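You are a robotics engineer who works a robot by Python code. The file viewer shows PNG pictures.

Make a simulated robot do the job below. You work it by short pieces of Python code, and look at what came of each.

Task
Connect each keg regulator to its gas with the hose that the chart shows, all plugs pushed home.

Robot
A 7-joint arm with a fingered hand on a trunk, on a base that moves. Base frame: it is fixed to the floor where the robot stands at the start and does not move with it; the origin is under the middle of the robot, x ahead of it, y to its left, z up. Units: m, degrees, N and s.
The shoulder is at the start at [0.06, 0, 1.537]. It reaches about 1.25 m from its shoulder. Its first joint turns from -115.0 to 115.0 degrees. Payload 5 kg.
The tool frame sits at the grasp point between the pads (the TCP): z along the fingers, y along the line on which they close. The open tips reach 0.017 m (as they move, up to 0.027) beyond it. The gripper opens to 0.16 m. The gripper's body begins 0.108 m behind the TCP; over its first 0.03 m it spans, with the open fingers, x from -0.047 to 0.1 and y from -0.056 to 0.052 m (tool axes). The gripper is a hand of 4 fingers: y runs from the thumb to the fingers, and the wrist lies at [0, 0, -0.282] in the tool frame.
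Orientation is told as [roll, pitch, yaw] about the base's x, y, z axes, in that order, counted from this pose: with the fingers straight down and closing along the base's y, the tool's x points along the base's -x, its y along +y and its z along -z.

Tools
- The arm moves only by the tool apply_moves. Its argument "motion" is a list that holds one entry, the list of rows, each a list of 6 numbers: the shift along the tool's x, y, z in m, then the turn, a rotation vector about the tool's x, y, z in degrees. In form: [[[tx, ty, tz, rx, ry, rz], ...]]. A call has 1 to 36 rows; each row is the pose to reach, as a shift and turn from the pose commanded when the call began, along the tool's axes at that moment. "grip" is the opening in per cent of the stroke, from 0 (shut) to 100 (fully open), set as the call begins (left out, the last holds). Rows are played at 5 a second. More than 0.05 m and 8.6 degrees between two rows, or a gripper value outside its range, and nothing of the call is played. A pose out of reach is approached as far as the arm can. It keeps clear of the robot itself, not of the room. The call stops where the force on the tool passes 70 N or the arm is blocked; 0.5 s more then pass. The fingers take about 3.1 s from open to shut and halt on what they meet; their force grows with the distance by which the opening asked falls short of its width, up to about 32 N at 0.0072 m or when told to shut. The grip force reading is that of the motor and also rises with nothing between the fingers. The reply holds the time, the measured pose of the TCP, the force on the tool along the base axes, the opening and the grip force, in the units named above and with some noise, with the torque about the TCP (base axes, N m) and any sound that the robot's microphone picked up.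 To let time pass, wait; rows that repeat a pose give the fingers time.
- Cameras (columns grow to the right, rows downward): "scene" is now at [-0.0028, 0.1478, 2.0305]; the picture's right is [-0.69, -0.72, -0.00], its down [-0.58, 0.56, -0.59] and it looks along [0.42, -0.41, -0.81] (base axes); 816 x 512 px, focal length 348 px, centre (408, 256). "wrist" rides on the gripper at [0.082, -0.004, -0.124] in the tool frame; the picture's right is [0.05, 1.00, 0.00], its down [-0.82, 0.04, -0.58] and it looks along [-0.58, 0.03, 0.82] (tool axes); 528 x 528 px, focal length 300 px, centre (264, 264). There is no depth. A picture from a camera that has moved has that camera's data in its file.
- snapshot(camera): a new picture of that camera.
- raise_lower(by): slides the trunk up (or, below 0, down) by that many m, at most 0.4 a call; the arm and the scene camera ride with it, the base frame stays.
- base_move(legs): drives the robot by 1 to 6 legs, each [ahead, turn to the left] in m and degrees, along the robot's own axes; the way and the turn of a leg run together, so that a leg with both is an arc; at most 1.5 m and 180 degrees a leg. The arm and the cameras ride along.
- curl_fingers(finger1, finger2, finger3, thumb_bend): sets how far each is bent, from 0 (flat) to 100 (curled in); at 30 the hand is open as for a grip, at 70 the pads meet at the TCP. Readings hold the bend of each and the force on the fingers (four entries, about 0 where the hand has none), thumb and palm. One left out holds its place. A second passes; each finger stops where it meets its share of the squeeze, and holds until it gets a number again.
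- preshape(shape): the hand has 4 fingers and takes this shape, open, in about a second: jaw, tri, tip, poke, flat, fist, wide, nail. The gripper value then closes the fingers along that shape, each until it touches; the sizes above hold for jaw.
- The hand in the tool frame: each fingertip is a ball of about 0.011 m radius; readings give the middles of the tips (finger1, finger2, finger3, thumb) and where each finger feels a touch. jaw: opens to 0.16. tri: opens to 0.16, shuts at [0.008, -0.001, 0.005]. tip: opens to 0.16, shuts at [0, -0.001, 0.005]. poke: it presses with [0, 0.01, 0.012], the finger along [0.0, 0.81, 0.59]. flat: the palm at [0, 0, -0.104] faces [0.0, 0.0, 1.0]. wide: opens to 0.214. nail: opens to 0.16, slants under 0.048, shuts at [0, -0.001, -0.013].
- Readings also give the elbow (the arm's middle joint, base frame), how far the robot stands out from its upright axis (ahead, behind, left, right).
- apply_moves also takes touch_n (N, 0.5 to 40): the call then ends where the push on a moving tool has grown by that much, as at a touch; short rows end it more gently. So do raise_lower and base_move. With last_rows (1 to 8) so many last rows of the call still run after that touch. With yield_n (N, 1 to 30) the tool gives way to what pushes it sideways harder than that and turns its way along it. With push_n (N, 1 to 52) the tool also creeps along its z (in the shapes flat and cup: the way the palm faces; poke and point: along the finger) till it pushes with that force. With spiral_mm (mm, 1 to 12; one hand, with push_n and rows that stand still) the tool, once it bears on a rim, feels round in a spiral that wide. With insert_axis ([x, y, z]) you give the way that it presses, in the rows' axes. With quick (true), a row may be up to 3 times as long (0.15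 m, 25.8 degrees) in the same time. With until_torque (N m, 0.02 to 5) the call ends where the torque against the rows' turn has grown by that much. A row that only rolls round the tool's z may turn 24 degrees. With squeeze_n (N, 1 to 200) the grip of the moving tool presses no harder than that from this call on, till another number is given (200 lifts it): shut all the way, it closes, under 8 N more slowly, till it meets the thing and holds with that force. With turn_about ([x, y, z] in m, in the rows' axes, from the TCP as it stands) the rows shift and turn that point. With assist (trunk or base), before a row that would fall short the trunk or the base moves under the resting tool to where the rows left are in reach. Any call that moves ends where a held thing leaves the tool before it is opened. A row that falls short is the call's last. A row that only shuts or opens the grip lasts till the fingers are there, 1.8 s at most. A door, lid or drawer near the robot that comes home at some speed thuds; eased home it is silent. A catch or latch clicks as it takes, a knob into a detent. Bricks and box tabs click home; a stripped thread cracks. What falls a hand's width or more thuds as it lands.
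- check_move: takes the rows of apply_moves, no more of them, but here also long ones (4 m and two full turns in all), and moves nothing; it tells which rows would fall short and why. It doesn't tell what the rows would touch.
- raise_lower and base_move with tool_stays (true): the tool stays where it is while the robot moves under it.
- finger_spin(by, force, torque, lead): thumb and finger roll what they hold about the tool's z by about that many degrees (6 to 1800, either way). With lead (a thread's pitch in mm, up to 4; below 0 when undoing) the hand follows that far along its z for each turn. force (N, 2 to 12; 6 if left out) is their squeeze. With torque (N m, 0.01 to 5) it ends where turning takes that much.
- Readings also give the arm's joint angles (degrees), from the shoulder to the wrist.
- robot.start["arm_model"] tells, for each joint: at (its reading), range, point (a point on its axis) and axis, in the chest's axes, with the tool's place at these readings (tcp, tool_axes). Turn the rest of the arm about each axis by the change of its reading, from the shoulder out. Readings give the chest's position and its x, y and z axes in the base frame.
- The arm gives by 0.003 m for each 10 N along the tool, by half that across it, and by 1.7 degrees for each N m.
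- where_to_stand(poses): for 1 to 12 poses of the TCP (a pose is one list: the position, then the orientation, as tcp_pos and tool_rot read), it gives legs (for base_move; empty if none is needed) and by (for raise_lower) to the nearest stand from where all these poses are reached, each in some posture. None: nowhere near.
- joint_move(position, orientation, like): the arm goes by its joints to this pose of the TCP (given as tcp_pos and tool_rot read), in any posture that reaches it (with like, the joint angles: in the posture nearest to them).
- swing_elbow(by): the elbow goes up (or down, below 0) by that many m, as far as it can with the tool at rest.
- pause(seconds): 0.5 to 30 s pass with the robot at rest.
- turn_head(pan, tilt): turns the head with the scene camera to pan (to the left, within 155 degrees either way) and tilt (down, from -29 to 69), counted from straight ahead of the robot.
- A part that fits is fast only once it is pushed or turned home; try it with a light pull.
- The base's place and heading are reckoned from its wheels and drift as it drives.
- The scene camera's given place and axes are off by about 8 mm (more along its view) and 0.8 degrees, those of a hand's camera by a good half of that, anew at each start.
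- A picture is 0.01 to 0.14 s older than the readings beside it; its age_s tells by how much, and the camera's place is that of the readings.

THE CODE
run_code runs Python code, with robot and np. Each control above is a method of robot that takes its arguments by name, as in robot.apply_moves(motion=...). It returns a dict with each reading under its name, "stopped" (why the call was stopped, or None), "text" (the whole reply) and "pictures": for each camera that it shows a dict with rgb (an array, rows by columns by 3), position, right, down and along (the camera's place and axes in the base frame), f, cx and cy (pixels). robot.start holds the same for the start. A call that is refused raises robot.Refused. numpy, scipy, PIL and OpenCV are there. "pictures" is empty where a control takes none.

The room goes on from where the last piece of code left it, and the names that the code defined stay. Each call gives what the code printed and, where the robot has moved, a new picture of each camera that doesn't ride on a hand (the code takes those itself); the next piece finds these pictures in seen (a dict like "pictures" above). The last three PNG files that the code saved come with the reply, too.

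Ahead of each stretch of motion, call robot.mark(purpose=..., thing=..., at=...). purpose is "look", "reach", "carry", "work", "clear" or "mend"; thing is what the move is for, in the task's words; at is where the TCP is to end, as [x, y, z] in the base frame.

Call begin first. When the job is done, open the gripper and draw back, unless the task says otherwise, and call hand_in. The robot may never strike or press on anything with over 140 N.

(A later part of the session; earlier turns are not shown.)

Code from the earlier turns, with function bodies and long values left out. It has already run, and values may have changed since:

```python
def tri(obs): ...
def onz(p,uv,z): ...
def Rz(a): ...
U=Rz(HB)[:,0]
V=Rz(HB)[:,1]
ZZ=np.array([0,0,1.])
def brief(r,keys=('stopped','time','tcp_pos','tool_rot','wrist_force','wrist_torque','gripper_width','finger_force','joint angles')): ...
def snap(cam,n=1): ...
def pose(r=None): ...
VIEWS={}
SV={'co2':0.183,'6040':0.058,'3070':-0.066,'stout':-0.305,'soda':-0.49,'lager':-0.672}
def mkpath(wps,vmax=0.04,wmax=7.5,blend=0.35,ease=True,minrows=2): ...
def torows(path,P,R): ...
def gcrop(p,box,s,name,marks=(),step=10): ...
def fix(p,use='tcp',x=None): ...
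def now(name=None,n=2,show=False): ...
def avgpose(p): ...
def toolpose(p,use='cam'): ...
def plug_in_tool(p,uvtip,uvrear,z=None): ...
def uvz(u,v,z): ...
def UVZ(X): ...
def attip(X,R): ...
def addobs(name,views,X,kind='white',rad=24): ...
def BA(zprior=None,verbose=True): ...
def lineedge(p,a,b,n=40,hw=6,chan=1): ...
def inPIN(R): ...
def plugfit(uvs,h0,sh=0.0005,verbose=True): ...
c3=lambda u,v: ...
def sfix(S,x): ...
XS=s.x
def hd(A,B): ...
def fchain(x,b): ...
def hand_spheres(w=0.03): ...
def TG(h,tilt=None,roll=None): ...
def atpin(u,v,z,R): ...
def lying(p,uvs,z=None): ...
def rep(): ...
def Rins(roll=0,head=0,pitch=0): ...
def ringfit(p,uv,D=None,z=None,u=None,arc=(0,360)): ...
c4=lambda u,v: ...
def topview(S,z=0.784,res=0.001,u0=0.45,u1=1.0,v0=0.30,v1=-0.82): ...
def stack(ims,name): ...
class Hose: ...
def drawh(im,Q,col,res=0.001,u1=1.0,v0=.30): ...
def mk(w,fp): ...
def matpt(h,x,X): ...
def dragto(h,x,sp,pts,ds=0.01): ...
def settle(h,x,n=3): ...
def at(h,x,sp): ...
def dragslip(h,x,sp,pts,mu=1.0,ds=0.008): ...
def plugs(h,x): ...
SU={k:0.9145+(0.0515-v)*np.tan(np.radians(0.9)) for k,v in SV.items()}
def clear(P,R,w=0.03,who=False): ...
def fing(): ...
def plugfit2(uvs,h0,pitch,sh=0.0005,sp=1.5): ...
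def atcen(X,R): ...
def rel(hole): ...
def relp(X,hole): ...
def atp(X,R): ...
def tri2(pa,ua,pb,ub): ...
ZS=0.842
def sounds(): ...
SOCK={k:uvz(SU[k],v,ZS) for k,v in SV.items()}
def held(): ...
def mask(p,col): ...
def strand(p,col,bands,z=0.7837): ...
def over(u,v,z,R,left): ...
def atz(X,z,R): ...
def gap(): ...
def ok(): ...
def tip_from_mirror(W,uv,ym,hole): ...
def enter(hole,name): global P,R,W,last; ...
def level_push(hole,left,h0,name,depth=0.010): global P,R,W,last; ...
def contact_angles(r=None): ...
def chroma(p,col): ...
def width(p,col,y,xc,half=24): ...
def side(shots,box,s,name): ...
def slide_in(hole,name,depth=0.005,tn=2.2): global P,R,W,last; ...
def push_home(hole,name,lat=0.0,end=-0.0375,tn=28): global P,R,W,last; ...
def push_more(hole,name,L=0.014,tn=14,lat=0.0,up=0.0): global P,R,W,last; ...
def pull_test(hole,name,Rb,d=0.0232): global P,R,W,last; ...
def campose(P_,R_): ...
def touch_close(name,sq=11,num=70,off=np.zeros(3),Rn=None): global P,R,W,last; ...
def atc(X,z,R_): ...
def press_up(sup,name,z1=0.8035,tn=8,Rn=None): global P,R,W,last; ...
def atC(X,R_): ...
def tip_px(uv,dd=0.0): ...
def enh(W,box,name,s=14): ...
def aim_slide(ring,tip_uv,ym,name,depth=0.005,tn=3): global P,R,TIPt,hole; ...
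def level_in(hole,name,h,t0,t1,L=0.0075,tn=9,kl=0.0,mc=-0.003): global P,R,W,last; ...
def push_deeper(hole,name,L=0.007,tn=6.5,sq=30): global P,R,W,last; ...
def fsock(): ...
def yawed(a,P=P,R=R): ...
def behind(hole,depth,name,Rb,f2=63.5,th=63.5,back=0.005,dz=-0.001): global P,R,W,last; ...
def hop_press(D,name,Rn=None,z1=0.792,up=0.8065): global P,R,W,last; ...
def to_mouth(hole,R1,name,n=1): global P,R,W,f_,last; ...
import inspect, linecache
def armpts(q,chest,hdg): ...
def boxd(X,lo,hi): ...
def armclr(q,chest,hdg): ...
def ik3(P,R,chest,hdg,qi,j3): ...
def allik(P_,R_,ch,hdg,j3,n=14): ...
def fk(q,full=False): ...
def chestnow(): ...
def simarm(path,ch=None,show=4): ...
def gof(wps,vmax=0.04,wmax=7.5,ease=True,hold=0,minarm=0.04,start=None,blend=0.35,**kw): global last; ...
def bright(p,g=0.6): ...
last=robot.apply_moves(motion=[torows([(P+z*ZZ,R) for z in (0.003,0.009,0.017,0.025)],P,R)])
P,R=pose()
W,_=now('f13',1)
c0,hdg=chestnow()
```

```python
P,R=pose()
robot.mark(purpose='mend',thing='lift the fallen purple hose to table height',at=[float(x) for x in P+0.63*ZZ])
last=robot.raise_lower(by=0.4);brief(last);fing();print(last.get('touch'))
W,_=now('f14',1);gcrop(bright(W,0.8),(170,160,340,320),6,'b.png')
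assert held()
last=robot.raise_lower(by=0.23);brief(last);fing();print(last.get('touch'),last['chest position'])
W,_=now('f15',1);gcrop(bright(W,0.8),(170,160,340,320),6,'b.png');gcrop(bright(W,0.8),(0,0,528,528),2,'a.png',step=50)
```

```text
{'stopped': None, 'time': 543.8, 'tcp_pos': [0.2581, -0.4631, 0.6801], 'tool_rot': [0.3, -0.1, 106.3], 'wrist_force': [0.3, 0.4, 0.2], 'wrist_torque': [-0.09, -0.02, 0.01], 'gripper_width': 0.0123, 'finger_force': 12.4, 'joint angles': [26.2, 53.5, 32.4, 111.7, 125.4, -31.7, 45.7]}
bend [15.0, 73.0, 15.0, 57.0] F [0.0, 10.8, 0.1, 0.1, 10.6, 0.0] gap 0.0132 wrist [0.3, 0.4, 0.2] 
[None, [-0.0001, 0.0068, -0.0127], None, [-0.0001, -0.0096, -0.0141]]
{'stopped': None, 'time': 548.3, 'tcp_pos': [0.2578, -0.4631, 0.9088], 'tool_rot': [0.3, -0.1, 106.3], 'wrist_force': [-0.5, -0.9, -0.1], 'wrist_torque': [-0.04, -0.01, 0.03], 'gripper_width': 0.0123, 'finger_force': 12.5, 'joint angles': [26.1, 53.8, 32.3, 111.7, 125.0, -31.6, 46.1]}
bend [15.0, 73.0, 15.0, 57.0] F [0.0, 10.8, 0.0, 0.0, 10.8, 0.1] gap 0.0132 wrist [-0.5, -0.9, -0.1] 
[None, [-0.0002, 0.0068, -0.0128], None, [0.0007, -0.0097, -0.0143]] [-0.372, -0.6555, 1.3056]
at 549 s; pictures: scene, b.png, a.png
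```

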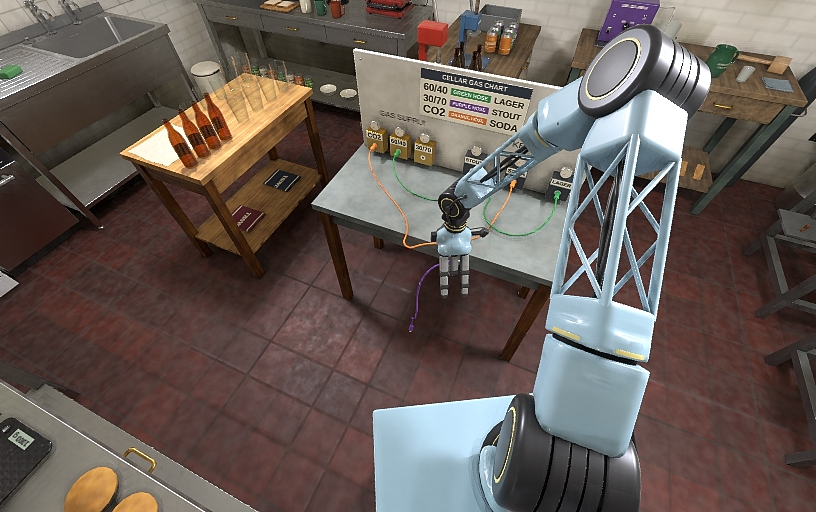

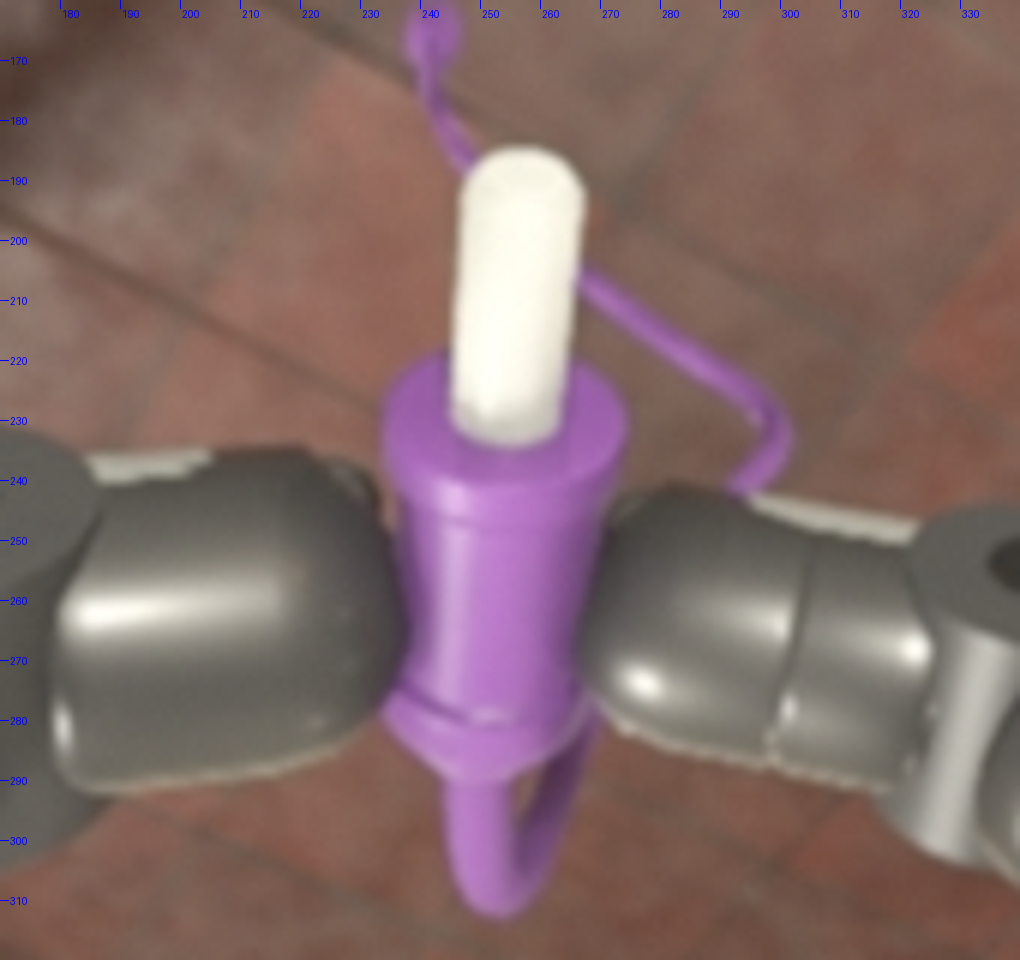

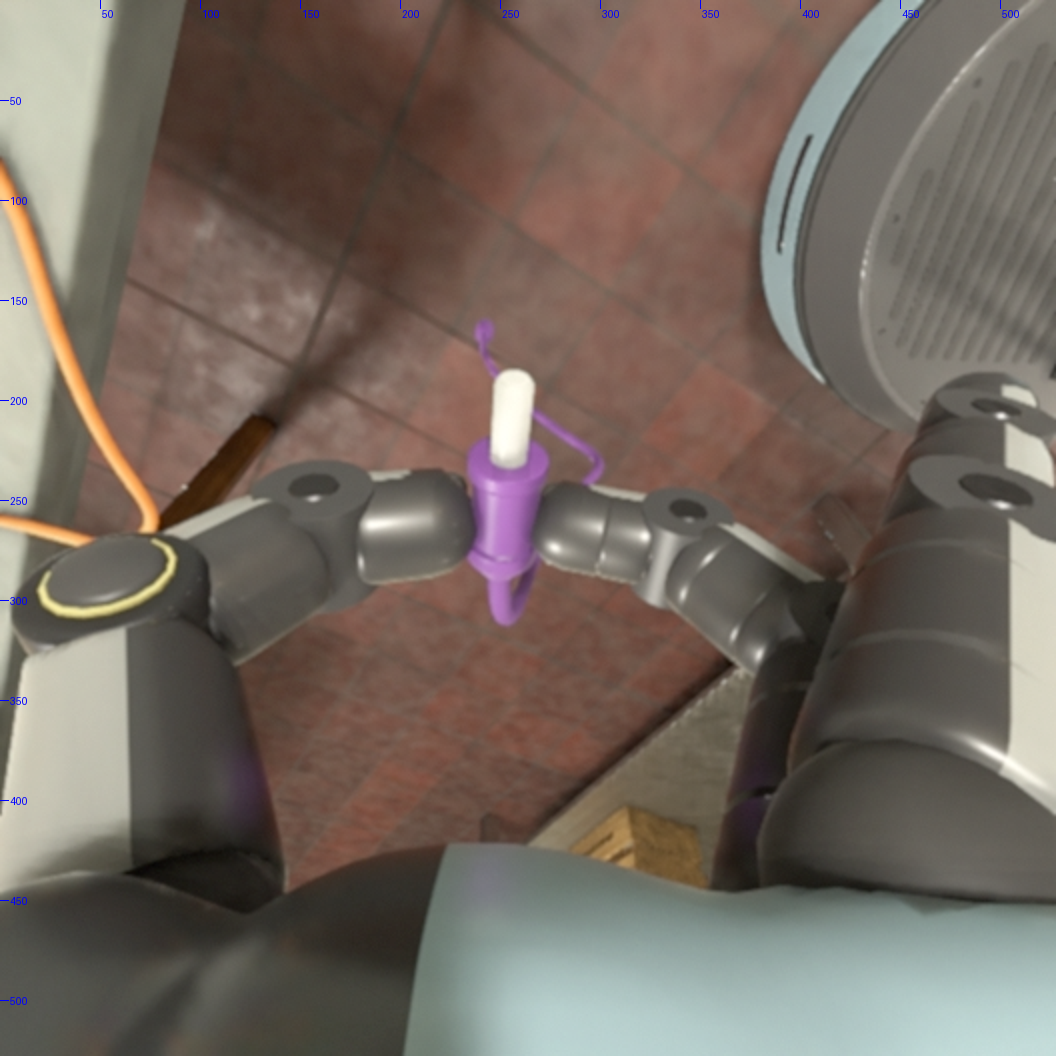

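```python
S=seen['scene'];S={k:(np.array(v) if k in('position','right','down','along') else v) for k,v in S.items()}
f=sfix(S,XS);f_=fix(W,'avg');P,R=pose()
X,e=tri([(f,(411,329)),(f_,(242,165))]);print(UVZ(X),e,R.T@(X-P))
gcrop(bright(S),(340,100,600,345),5,'a.png')
print({k:UVZ(v) for k,v in SOCK.items()},SU,SV)
for tgt in [(uvz(0.33,-0.42,1.47),TG(-40,0,0)),(uvz(0.33,-0.42,1.47),TG(0,0,0))]:
    path=mkpath([(P,R),tgt],0.04,7.5);simarm(path,show=6);print(robot.check_move(motion=[torows(path,P,R)])['text'][:200])
```

```text
[ 0.3202 -0.2825  0.3932] [0.0036, 0.0036] [-0.1162 -0.0353  0.5156]
{'co2': array([0.9104, 0.1728, 0.842 ]), '6040': array([0.9123, 0.051 , 0.842 ]), '3070': array([ 0.9142, -0.0697,  0.842 ]), 'stout': array([ 0.9178, -0.2995,  0.842 ]), 'soda': array([ 0.9206, -0.4787,  0.842 ]), 'lager': array([ 0.9235, -0.659 ,  0.842 ])} {'co2': np.float64(0.9103944673292395), '6040': np.float64(0.9123078546276618), '3070': np.float64(0.9142039617452282), 'stout': np.float64(0.9178139486186064), 'soda': np.float64(0.9206290471726072), 'lager': np.float64(0.9234614259074639)} {'co2': 0.1728, '6040': 0.051, '3070': -0.0697, 'stout': -0.2995, 'soda': -0.4787, 'lager': -0.659}
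0 [ 27.  52.  34. 112. 126. -33.  44.] 0.0 0.15 [ 0.24 -0.65  1.58]
6 [ 43.  35.  55. 113. 143. -52.  22.] 0.0 0.373 [ 0.13 -0.73  1.7 ]
12 [ 57.  22.  72. 100. 158. -74.   2.] 0.0 0.602 [ 0.02 -0.75  1.76]
15 [ 59.  20.  75.  92. 160. -83.  -4.] 0.0 0.677 [-0.   -0.74  1.77]
every row is in reach
fingertips at the last pose, as now bent (base frame): [[0.17, -0.57, 1.473], [0.224, -0.488, 1.484], [0.133, -0.522, 1.472], [0.252, -0.467, 1.486]]
0 [ 28.  52.  34. 112. 126. -33.  43.] 0.0 0.15 [ 0.24 -0.65  1.58]
6 [ 46.  37.  59. 113. 140. -54.   7.] 0.0 0.374 [ 0.14 -0.74  1.69]
12 [ 61.  29.  81. 100. 150. -77. -26.] 0.0 0.597 [ 0.06 -0.78  1.74]
15 [ 63.  28.  87.  92. 152. -86. -35.] 0.0 0.671 [ 0.05 -0.78  1.74]
every row is in reach
fingertips at the last pose, as now bent (base frame): [[0.244, -0.591, 1.474], [0.233, -0.494, 1.485], [0.185, -0.579, 1.472], [0.24, -0.46, 1.486]]
at 553 s; pictures: scene, a.png
```

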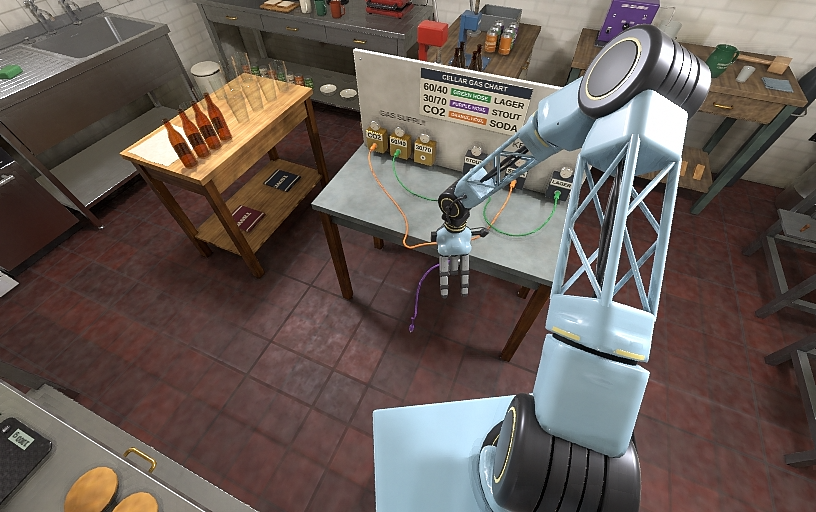

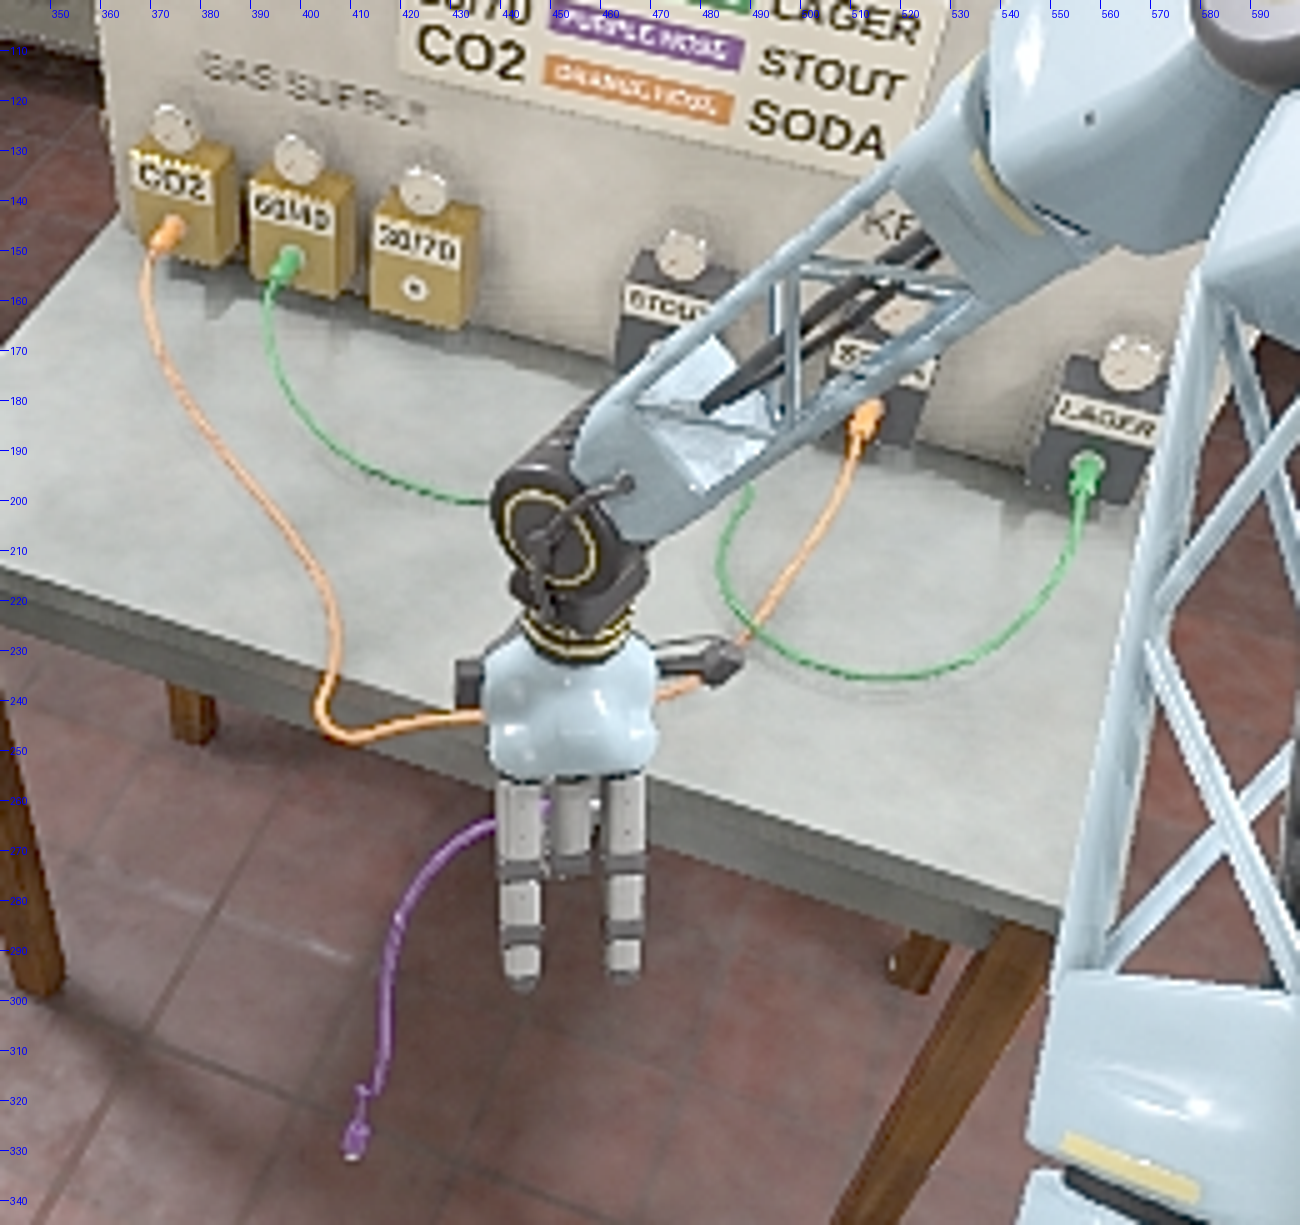

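```python
P,R=pose()
robot.mark(purpose='mend',thing='carry the purple hose back over the table',at=[float(x) for x in uvz(0.66,-0.225,1.42)])
gof([(uvz(0.35,-0.40,1.42),TG(-58,0,0))],vmax=0.034);fing()
assert held() and last['stopped'] is None
last=robot.base_move(legs=[[0.36,0]]);brief(last);fing();print(last['robot x, y, heading'],last['chest position'])
S=snap('scene',1);W,_=now('f16',1);gcrop(bright(W,0.8),(0,0,528,528),2,'b.png',step=50)
gcrop(S,(0,0,816,512),2,'a.png',step=50)
```

```text
17 rows; arm clearance 0.147
{'stopped': None, 'time': 557.0, 'tcp_pos': [0.2605, -0.4637, 1.4218], 'tool_rot': [-0.3, 0.1, 110.3], 'wrist_force': [-0.1, 0.1, -0.5], 'wrist_torque': [0.01, -0.02, -0.05], 'gripper_width': 0.0117, 'finger_force': 12.8, 'joint angles': [56.7, 30.6, 80.5, 93.7, 149.3, -81.8, 24.1]}
elbow [ 0.0711 -0.7729  1.7309] tcp [ 0.3491 -0.4012  1.4218] chest 1.3046
bend [15.0, 73.0, 15.0, 57.0] F [0.0, 10.2, 0.1, 0.1, 10.1, 0.0] gap 0.0132 wrist [-0.1, 0.1, -0.5] 
{'stopped': None, 'time': 559.9, 'tcp_pos': [0.6168, -0.3624, 1.4209], 'tool_rot': [-0.1, 0.1, 109.4], 'wrist_force': [0.5, 0.6, -0.7], 'wrist_torque': [-0.04, 0.02, 0.0], 'gripper_width': 0.0112, 'finger_force': 11.9, 'joint angles': [56.7, 30.6, 80.5, 93.7, 149.3, -81.8, 24.2]}
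bend [15.0, 72.0, 15.0, 57.0] F [0.0, 9.6, 0.1, 0.0, 9.5, 0.1] gap 0.0132 wrist [0.5, 0.6, -0.7] 
[-0.0189, -0.5433, 16.5] [-0.0176, -0.5467, 1.3053]
at 561 s; pictures: scene, b.png, a.png
```

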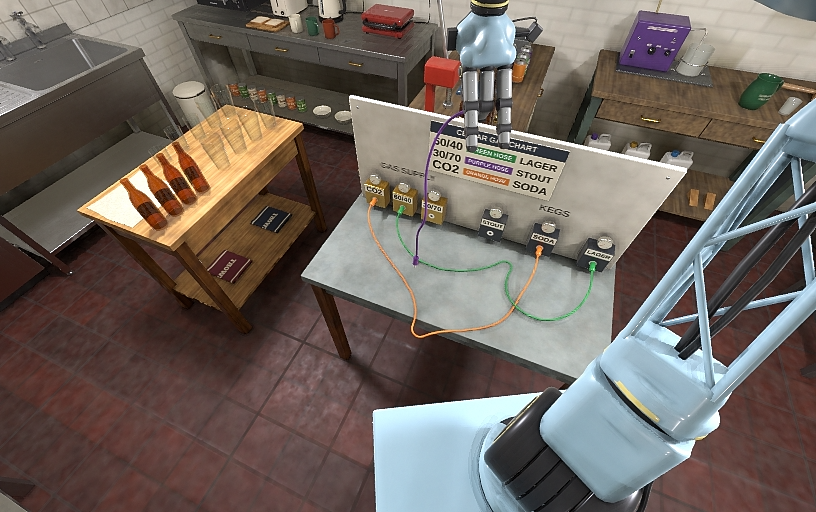

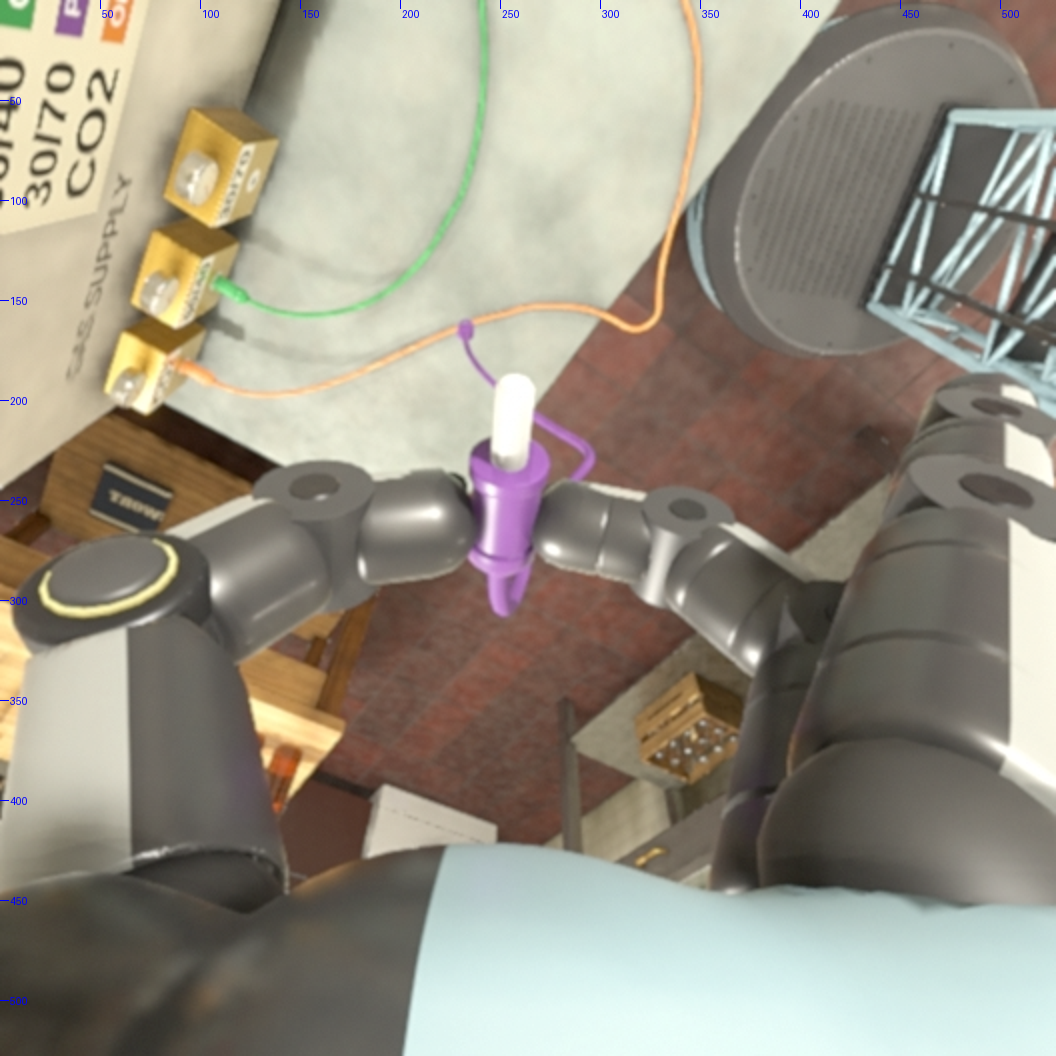

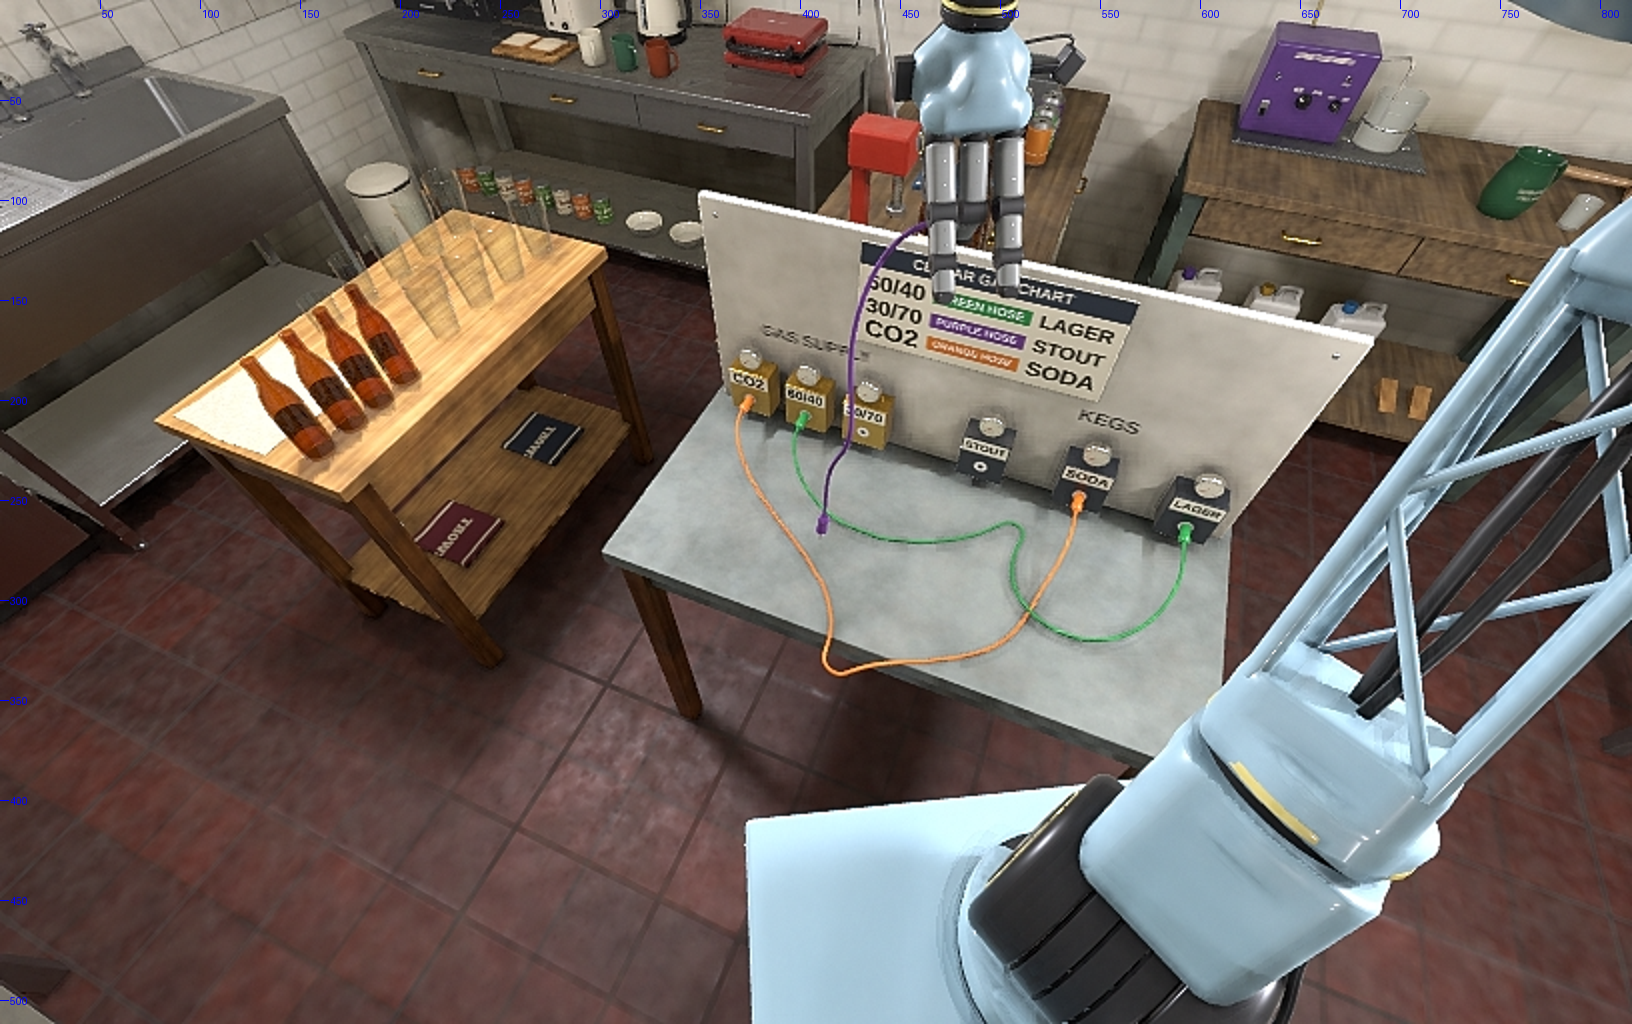

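```python
f=sfix(S,XS)
obs=[((431.6,216.2),SOCK['3070']),((489.8,233.4),SOCK['stout']),((374.6,199.6),SOCK['co2']),((592.6,264.2),SOCK['lager']),((301,275.6),np.array([0.515,0.275,0.781]))]
A=np.array([UVZ(onz(f,uv,X[2]))[:2] for uv,X in obs]);B=np.array([X[:2] for _,X in obs]);print(A-B)
def fit2(A,B):
    a,b=A-A.mean(0),B-B.mean(0);th=np.arctan2((a[:,0]*b[:,1]-a[:,1]*b[:,0]).sum(),(a*b).sum())
    Rr=np.array([[np.cos(th),-np.sin(th)],[np.sin(th),np.cos(th)]]);t=B.mean(0)-Rr@A.mean(0);return th,t,B-(A@Rr.T+t)
th,t,res=fit2(A,B);print(np.degrees(th),t,res)
f_=fix(W,'avg');print('wrist 3070',UVZ(onz(f_,(126.5,91),ZS))-SOCK['3070'])
# odometry correction applied to all later readings and pictures
OR=Rz(np.degrees(th));OT=t[0]*U+t[1]*V
def odo(p):
    q=dict(p);q['position']=OR@np.array(p['position'])+OT
    for k in('right','down','along'):q[k]=OR@np.array(p[k])
    if 'P' in p:q['P']=OR@p['P']+OT;q['R']=OR@p['R']
    return q
snap_raw=snap;pose_raw=pose
def snap(cam,n=1):return odo(snap_raw(cam,n))
def pose(r=None):
    P_,R_=pose_raw(r);return OR@P_+OT,OR@R_
def chestnow():
    ax=OR@np.array(last['chest axes'][0]);return OR@np.array(last['chest position'])+OT,np.degrees(np.arctan2(ax[1],ax[0]))
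S=odo(S);W=odo(W);VIEWS['f16']=W
topview(S).save('a.png')
f=sfix(S,XS);f_=fix(W,'avg');P,R=pose()
X,e=tri([(f,(411,264)),(f_,(233,165))]);print('low plug',UVZ(X),e,R.T@(X-P),'tcp',UVZ(P))
for uv in ((242,20),(239,60),(233,90),(222,115),(205,137),(180,152)):print('green',UVZ(onz(f_,uv,0.784)))
```

```text
[[ 0.032   0.1613]
 [ 0.0724  0.1591]
 [-0.0119  0.1651]
 [ 0.1338  0.1516]
 [ 0.0052 -0.0171]]
-10.79394880413758 [-0.0059  0.0295] [[ 0.0073 -0.0214]
 [ 0.0095 -0.0238]
 [ 0.006  -0.0207]
 [ 0.0156 -0.0237]
 [-0.0384  0.0896]]
wrist 3070 [0.0364 0.1702 0.    ]
low plug [ 0.6247 -0.19    0.8638] [0.011, 0.011] [-0.123  -0.0528  0.557 ] tcp [ 0.6166 -0.3231  1.4209]
green [ 0.7092 -0.4285  0.784 ]
green [ 0.6909 -0.3648  0.784 ]
green [ 0.6832 -0.308   0.784 ]
green [ 0.6888 -0.2506  0.784 ]
green [ 0.7103 -0.1886  0.784 ]
green [ 0.7563 -0.1298  0.784 ]
at 561 s; pictures: a.png
```

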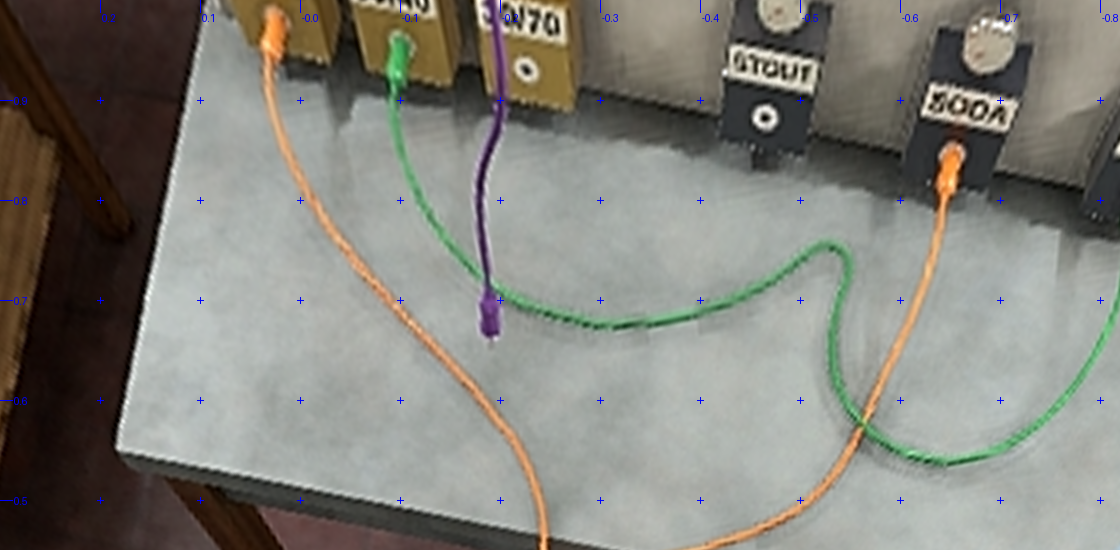

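```python
OR,OT=OR.T,-OR.T@OT;S=odo(S);W=odo(W)
f=sfix(S,XS)
obs=[((431.6,216.2),UVZ(SOCK['3070'])),((489.8,233.4),UVZ(SOCK['stout'])),((374.6,199.6),UVZ(SOCK['co2'])),((592.6,264.2),UVZ(SOCK['lager'])),((301,275.6),np.array([0.515,0.275,0.781]))]
A=np.array([UVZ(onz(f,uv,X[2]))[:2] for uv,X in obs]);B=np.array([X[:2] for _,X in obs]);print(A-B)
th,t,res=fit2(A,B);print(np.degrees(th),t,res)
OR=Rz(np.degrees(th));OT=t[0]*U+t[1]*V
S=odo(S);W=odo(W);VIEWS['f16']=W
topview(S).save('a.png')
f=sfix(S,XS);f_=fix(W,'avg');P,R=pose()
print('wrist 3070',UVZ(onz(f_,(126.5,91),ZS)-SOCK['3070']))
X,e=tri([(f,(411,264)),(f_,(233,165))]);print('low plug',UVZ(X),e,R.T@(X-P),'tcp',UVZ(P))
for uv in ((242,20),(239,60),(233,90),(222,115),(205,137),(180,152)):print('green',UVZ(onz(f_,uv,0.784)))
```

```text
[[-0.0011 -0.0226]
 [-0.0074 -0.0208]
 [ 0.0042 -0.0231]
 [-0.019  -0.022 ]
 [ 0.0052 -0.0171]]
1.361650616531547 [0.0006 0.0013] [[-0.0014 -0.0004]
 [-0.0006 -0.0023]
 [-0.001   0.0001]
 [ 0.0025 -0.001 ]
 [ 0.0005  0.0035]]
wrist 3070 [0.0055 0.0094 0.    ]
low plug [ 0.6632 -0.0805  0.8638] [0.011, 0.011] [-0.123  -0.0528  0.557 ] tcp [ 0.6833 -0.2123  1.4209]
green [ 0.7961 -0.2958  0.784 ]
green [ 0.7648 -0.2374  0.784 ]
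green [ 0.7453 -0.1836  0.784 ]
green [ 0.7387 -0.1262  0.784 ]
green [ 0.7466 -0.0611  0.784 ]
green [0.7792 0.006  0.784 ]
at 561 s; pictures: a.png
```

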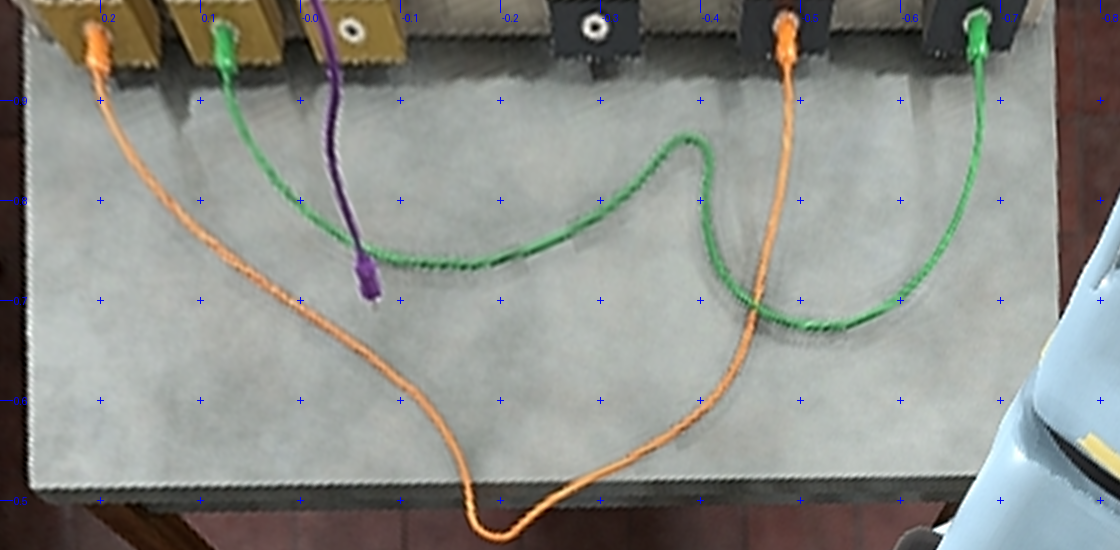

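```python
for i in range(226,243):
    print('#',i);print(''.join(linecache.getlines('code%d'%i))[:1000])
P,R=pose();hC=57
wps=[(uvz(0.785,0.085,1.40),TG(hC,0,0))]
path=mkpath([(P,R)]+wps,0.03,6);simarm(path,show=5);print(robot.check_move(motion=[torows(path,P,R)])['text'][:200])
```

```text
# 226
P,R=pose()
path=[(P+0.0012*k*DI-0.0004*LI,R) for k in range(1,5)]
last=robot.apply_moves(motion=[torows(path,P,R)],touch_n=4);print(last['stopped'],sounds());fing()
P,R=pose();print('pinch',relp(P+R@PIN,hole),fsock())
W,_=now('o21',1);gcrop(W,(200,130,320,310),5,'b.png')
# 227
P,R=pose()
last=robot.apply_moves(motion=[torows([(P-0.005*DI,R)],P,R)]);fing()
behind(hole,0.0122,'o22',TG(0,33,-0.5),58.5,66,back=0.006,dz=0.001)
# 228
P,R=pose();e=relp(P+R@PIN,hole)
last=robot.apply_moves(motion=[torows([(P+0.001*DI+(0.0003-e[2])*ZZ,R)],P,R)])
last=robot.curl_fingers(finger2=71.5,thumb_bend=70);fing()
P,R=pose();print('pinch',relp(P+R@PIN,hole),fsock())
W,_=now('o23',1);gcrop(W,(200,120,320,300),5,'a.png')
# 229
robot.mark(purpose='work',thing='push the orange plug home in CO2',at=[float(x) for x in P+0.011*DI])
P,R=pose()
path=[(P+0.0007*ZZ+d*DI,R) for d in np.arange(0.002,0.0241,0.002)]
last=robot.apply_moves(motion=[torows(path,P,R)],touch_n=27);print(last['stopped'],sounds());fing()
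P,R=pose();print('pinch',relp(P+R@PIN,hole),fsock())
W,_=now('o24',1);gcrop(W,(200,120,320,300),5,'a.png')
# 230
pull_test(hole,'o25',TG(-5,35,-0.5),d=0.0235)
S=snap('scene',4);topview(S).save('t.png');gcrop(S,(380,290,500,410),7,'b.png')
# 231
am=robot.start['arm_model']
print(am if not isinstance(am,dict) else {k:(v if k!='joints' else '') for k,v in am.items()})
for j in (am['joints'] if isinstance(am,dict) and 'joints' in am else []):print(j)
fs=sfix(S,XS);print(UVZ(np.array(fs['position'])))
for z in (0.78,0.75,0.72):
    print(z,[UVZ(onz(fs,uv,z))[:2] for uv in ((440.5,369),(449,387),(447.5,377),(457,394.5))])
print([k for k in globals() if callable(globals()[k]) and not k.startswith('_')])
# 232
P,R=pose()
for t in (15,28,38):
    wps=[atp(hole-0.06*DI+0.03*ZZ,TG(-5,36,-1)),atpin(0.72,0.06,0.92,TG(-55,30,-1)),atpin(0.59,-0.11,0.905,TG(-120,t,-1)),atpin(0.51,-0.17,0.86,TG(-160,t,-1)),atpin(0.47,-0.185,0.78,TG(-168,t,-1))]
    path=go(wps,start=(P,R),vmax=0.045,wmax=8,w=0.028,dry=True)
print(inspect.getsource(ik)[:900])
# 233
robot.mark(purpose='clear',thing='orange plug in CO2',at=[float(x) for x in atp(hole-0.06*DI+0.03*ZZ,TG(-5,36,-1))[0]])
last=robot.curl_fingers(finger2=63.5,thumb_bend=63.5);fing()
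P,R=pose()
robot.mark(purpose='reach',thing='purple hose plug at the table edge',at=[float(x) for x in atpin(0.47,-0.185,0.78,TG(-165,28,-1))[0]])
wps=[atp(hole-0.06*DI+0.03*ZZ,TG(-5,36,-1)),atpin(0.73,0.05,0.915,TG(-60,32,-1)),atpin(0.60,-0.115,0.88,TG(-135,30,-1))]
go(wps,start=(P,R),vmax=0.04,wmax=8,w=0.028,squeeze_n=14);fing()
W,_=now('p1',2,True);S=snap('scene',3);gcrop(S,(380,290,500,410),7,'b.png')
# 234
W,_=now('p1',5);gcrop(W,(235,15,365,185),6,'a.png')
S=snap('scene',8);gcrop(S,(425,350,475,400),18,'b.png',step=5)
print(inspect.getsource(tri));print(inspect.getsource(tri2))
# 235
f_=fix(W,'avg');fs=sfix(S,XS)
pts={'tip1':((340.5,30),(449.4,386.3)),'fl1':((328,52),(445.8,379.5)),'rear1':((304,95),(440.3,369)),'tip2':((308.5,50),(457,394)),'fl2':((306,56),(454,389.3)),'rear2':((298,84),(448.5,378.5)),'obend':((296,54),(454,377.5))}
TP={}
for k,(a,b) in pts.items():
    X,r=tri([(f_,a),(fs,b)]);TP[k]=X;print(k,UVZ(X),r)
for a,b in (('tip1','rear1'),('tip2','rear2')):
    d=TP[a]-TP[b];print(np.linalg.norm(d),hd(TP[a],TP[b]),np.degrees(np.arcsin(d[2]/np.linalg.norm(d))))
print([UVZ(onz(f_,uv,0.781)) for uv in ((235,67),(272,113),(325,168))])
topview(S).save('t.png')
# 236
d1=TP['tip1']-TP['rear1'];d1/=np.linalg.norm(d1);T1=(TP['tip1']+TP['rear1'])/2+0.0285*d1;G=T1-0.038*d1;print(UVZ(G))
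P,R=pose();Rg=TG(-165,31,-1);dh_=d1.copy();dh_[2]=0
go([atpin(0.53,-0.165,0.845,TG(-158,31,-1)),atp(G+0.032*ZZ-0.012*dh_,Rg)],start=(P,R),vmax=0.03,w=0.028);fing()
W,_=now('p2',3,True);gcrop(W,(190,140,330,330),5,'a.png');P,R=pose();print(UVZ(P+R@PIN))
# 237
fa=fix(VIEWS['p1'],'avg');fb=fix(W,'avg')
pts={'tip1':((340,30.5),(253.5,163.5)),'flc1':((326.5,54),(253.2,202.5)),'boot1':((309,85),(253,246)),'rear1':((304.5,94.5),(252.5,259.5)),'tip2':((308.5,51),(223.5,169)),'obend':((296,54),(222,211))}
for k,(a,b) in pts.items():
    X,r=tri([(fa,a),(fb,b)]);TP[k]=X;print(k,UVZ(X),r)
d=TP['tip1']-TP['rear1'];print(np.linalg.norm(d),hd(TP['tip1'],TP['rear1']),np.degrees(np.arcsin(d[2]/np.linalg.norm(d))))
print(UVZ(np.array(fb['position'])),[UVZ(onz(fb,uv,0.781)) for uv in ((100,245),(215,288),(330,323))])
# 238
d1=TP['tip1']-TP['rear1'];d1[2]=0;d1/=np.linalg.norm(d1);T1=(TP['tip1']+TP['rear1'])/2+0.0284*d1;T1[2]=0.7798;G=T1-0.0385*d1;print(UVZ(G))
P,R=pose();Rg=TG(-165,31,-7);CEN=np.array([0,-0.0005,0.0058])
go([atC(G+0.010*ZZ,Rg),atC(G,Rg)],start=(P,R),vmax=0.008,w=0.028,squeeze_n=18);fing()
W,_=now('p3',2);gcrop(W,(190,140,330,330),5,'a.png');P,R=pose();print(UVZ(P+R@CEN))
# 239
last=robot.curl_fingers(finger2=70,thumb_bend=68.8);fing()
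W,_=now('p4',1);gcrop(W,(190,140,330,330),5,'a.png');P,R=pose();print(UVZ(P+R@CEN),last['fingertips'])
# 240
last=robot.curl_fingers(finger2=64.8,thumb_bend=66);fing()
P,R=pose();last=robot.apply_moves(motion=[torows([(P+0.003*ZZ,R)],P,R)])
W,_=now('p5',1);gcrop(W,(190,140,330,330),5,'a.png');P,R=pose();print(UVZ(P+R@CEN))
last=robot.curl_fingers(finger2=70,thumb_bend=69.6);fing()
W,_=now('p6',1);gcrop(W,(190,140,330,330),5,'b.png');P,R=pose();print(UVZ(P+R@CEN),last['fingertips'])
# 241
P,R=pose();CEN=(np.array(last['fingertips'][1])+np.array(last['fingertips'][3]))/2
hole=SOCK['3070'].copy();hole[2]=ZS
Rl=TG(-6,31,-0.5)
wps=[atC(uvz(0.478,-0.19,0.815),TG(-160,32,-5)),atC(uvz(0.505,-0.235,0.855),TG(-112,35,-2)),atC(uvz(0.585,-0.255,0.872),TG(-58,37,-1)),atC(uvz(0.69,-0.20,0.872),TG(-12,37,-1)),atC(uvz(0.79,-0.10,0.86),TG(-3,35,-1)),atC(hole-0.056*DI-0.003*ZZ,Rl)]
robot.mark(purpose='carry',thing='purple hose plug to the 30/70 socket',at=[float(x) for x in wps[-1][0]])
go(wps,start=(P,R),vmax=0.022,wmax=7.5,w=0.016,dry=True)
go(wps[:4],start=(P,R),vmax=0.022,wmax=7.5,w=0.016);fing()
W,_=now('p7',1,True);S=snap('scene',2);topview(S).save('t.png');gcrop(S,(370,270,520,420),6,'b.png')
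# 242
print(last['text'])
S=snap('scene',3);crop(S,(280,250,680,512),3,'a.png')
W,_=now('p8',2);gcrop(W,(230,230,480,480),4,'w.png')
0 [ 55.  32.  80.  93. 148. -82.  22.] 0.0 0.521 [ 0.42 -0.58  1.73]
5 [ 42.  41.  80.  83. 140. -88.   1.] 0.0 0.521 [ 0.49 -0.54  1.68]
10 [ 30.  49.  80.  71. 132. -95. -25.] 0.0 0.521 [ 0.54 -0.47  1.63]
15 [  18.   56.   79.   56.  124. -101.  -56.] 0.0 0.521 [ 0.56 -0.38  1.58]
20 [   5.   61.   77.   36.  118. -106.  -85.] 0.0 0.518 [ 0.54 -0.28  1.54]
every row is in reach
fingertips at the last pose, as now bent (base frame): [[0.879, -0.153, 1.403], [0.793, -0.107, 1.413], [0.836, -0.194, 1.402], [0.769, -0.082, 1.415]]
at 564 s; pictures: scene
```

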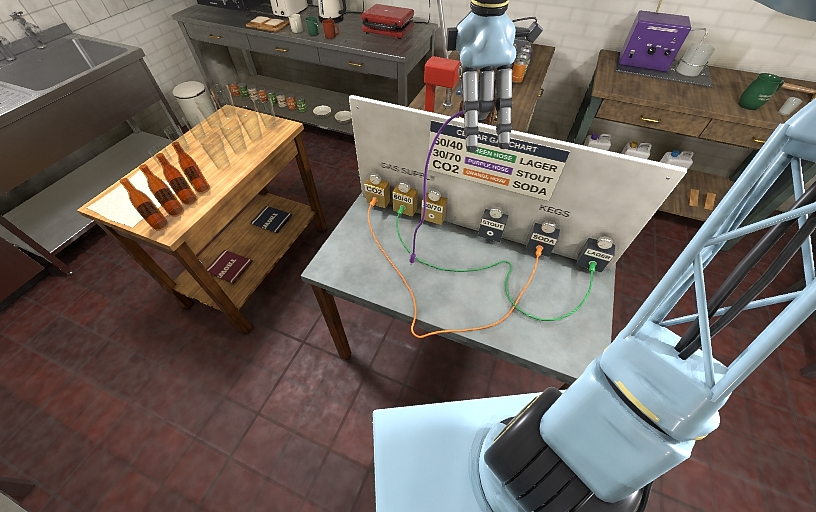

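```python
P,R=pose()
robot.mark(purpose='mend',thing='lay the purple hose on the table',at=[float(x) for x in uvz(0.741,-0.113,0.79)])
gof([(uvz(0.725,0.10,1.395),TG(57,12,0))],vmax=0.03,wmax=6);fing()
S=snap('scene',1);W,_=now('f17',1);gcrop(W,(0,0,528,528),2,'b.png',step=50)
gcrop(S,(250,50,650,380),3,'a.png',step=20)
```

```text
21 rows; arm clearance 0.521
{'stopped': None, 'time': 570.7, 'tcp_pos': [0.728, -0.0687, 1.3966], 'tool_rot': [0.0, 12.2, -135.9], 'wrist_force': [0.6, 0.3, -0.3], 'wrist_torque': [0.03, -0.03, 0.01], 'gripper_width': 0.0117, 'finger_force': 12.4, 'joint angles': [18.7, 56.5, 84.7, 65.8, 118.5, -87.5, -69.7]}
elbow [ 0.5482 -0.3963  1.577 ] tcp [0.7253 0.0989 1.3966] chest 1.3044
bend [15.0, 73.0, 15.0, 57.0] F [0.0, 11.4, 0.1, 0.1, 11.3, 0.0] gap 0.0132 wrist [0.6, 0.3, -0.3]
at 572 s; pictures: scene, b.png, a.png
```

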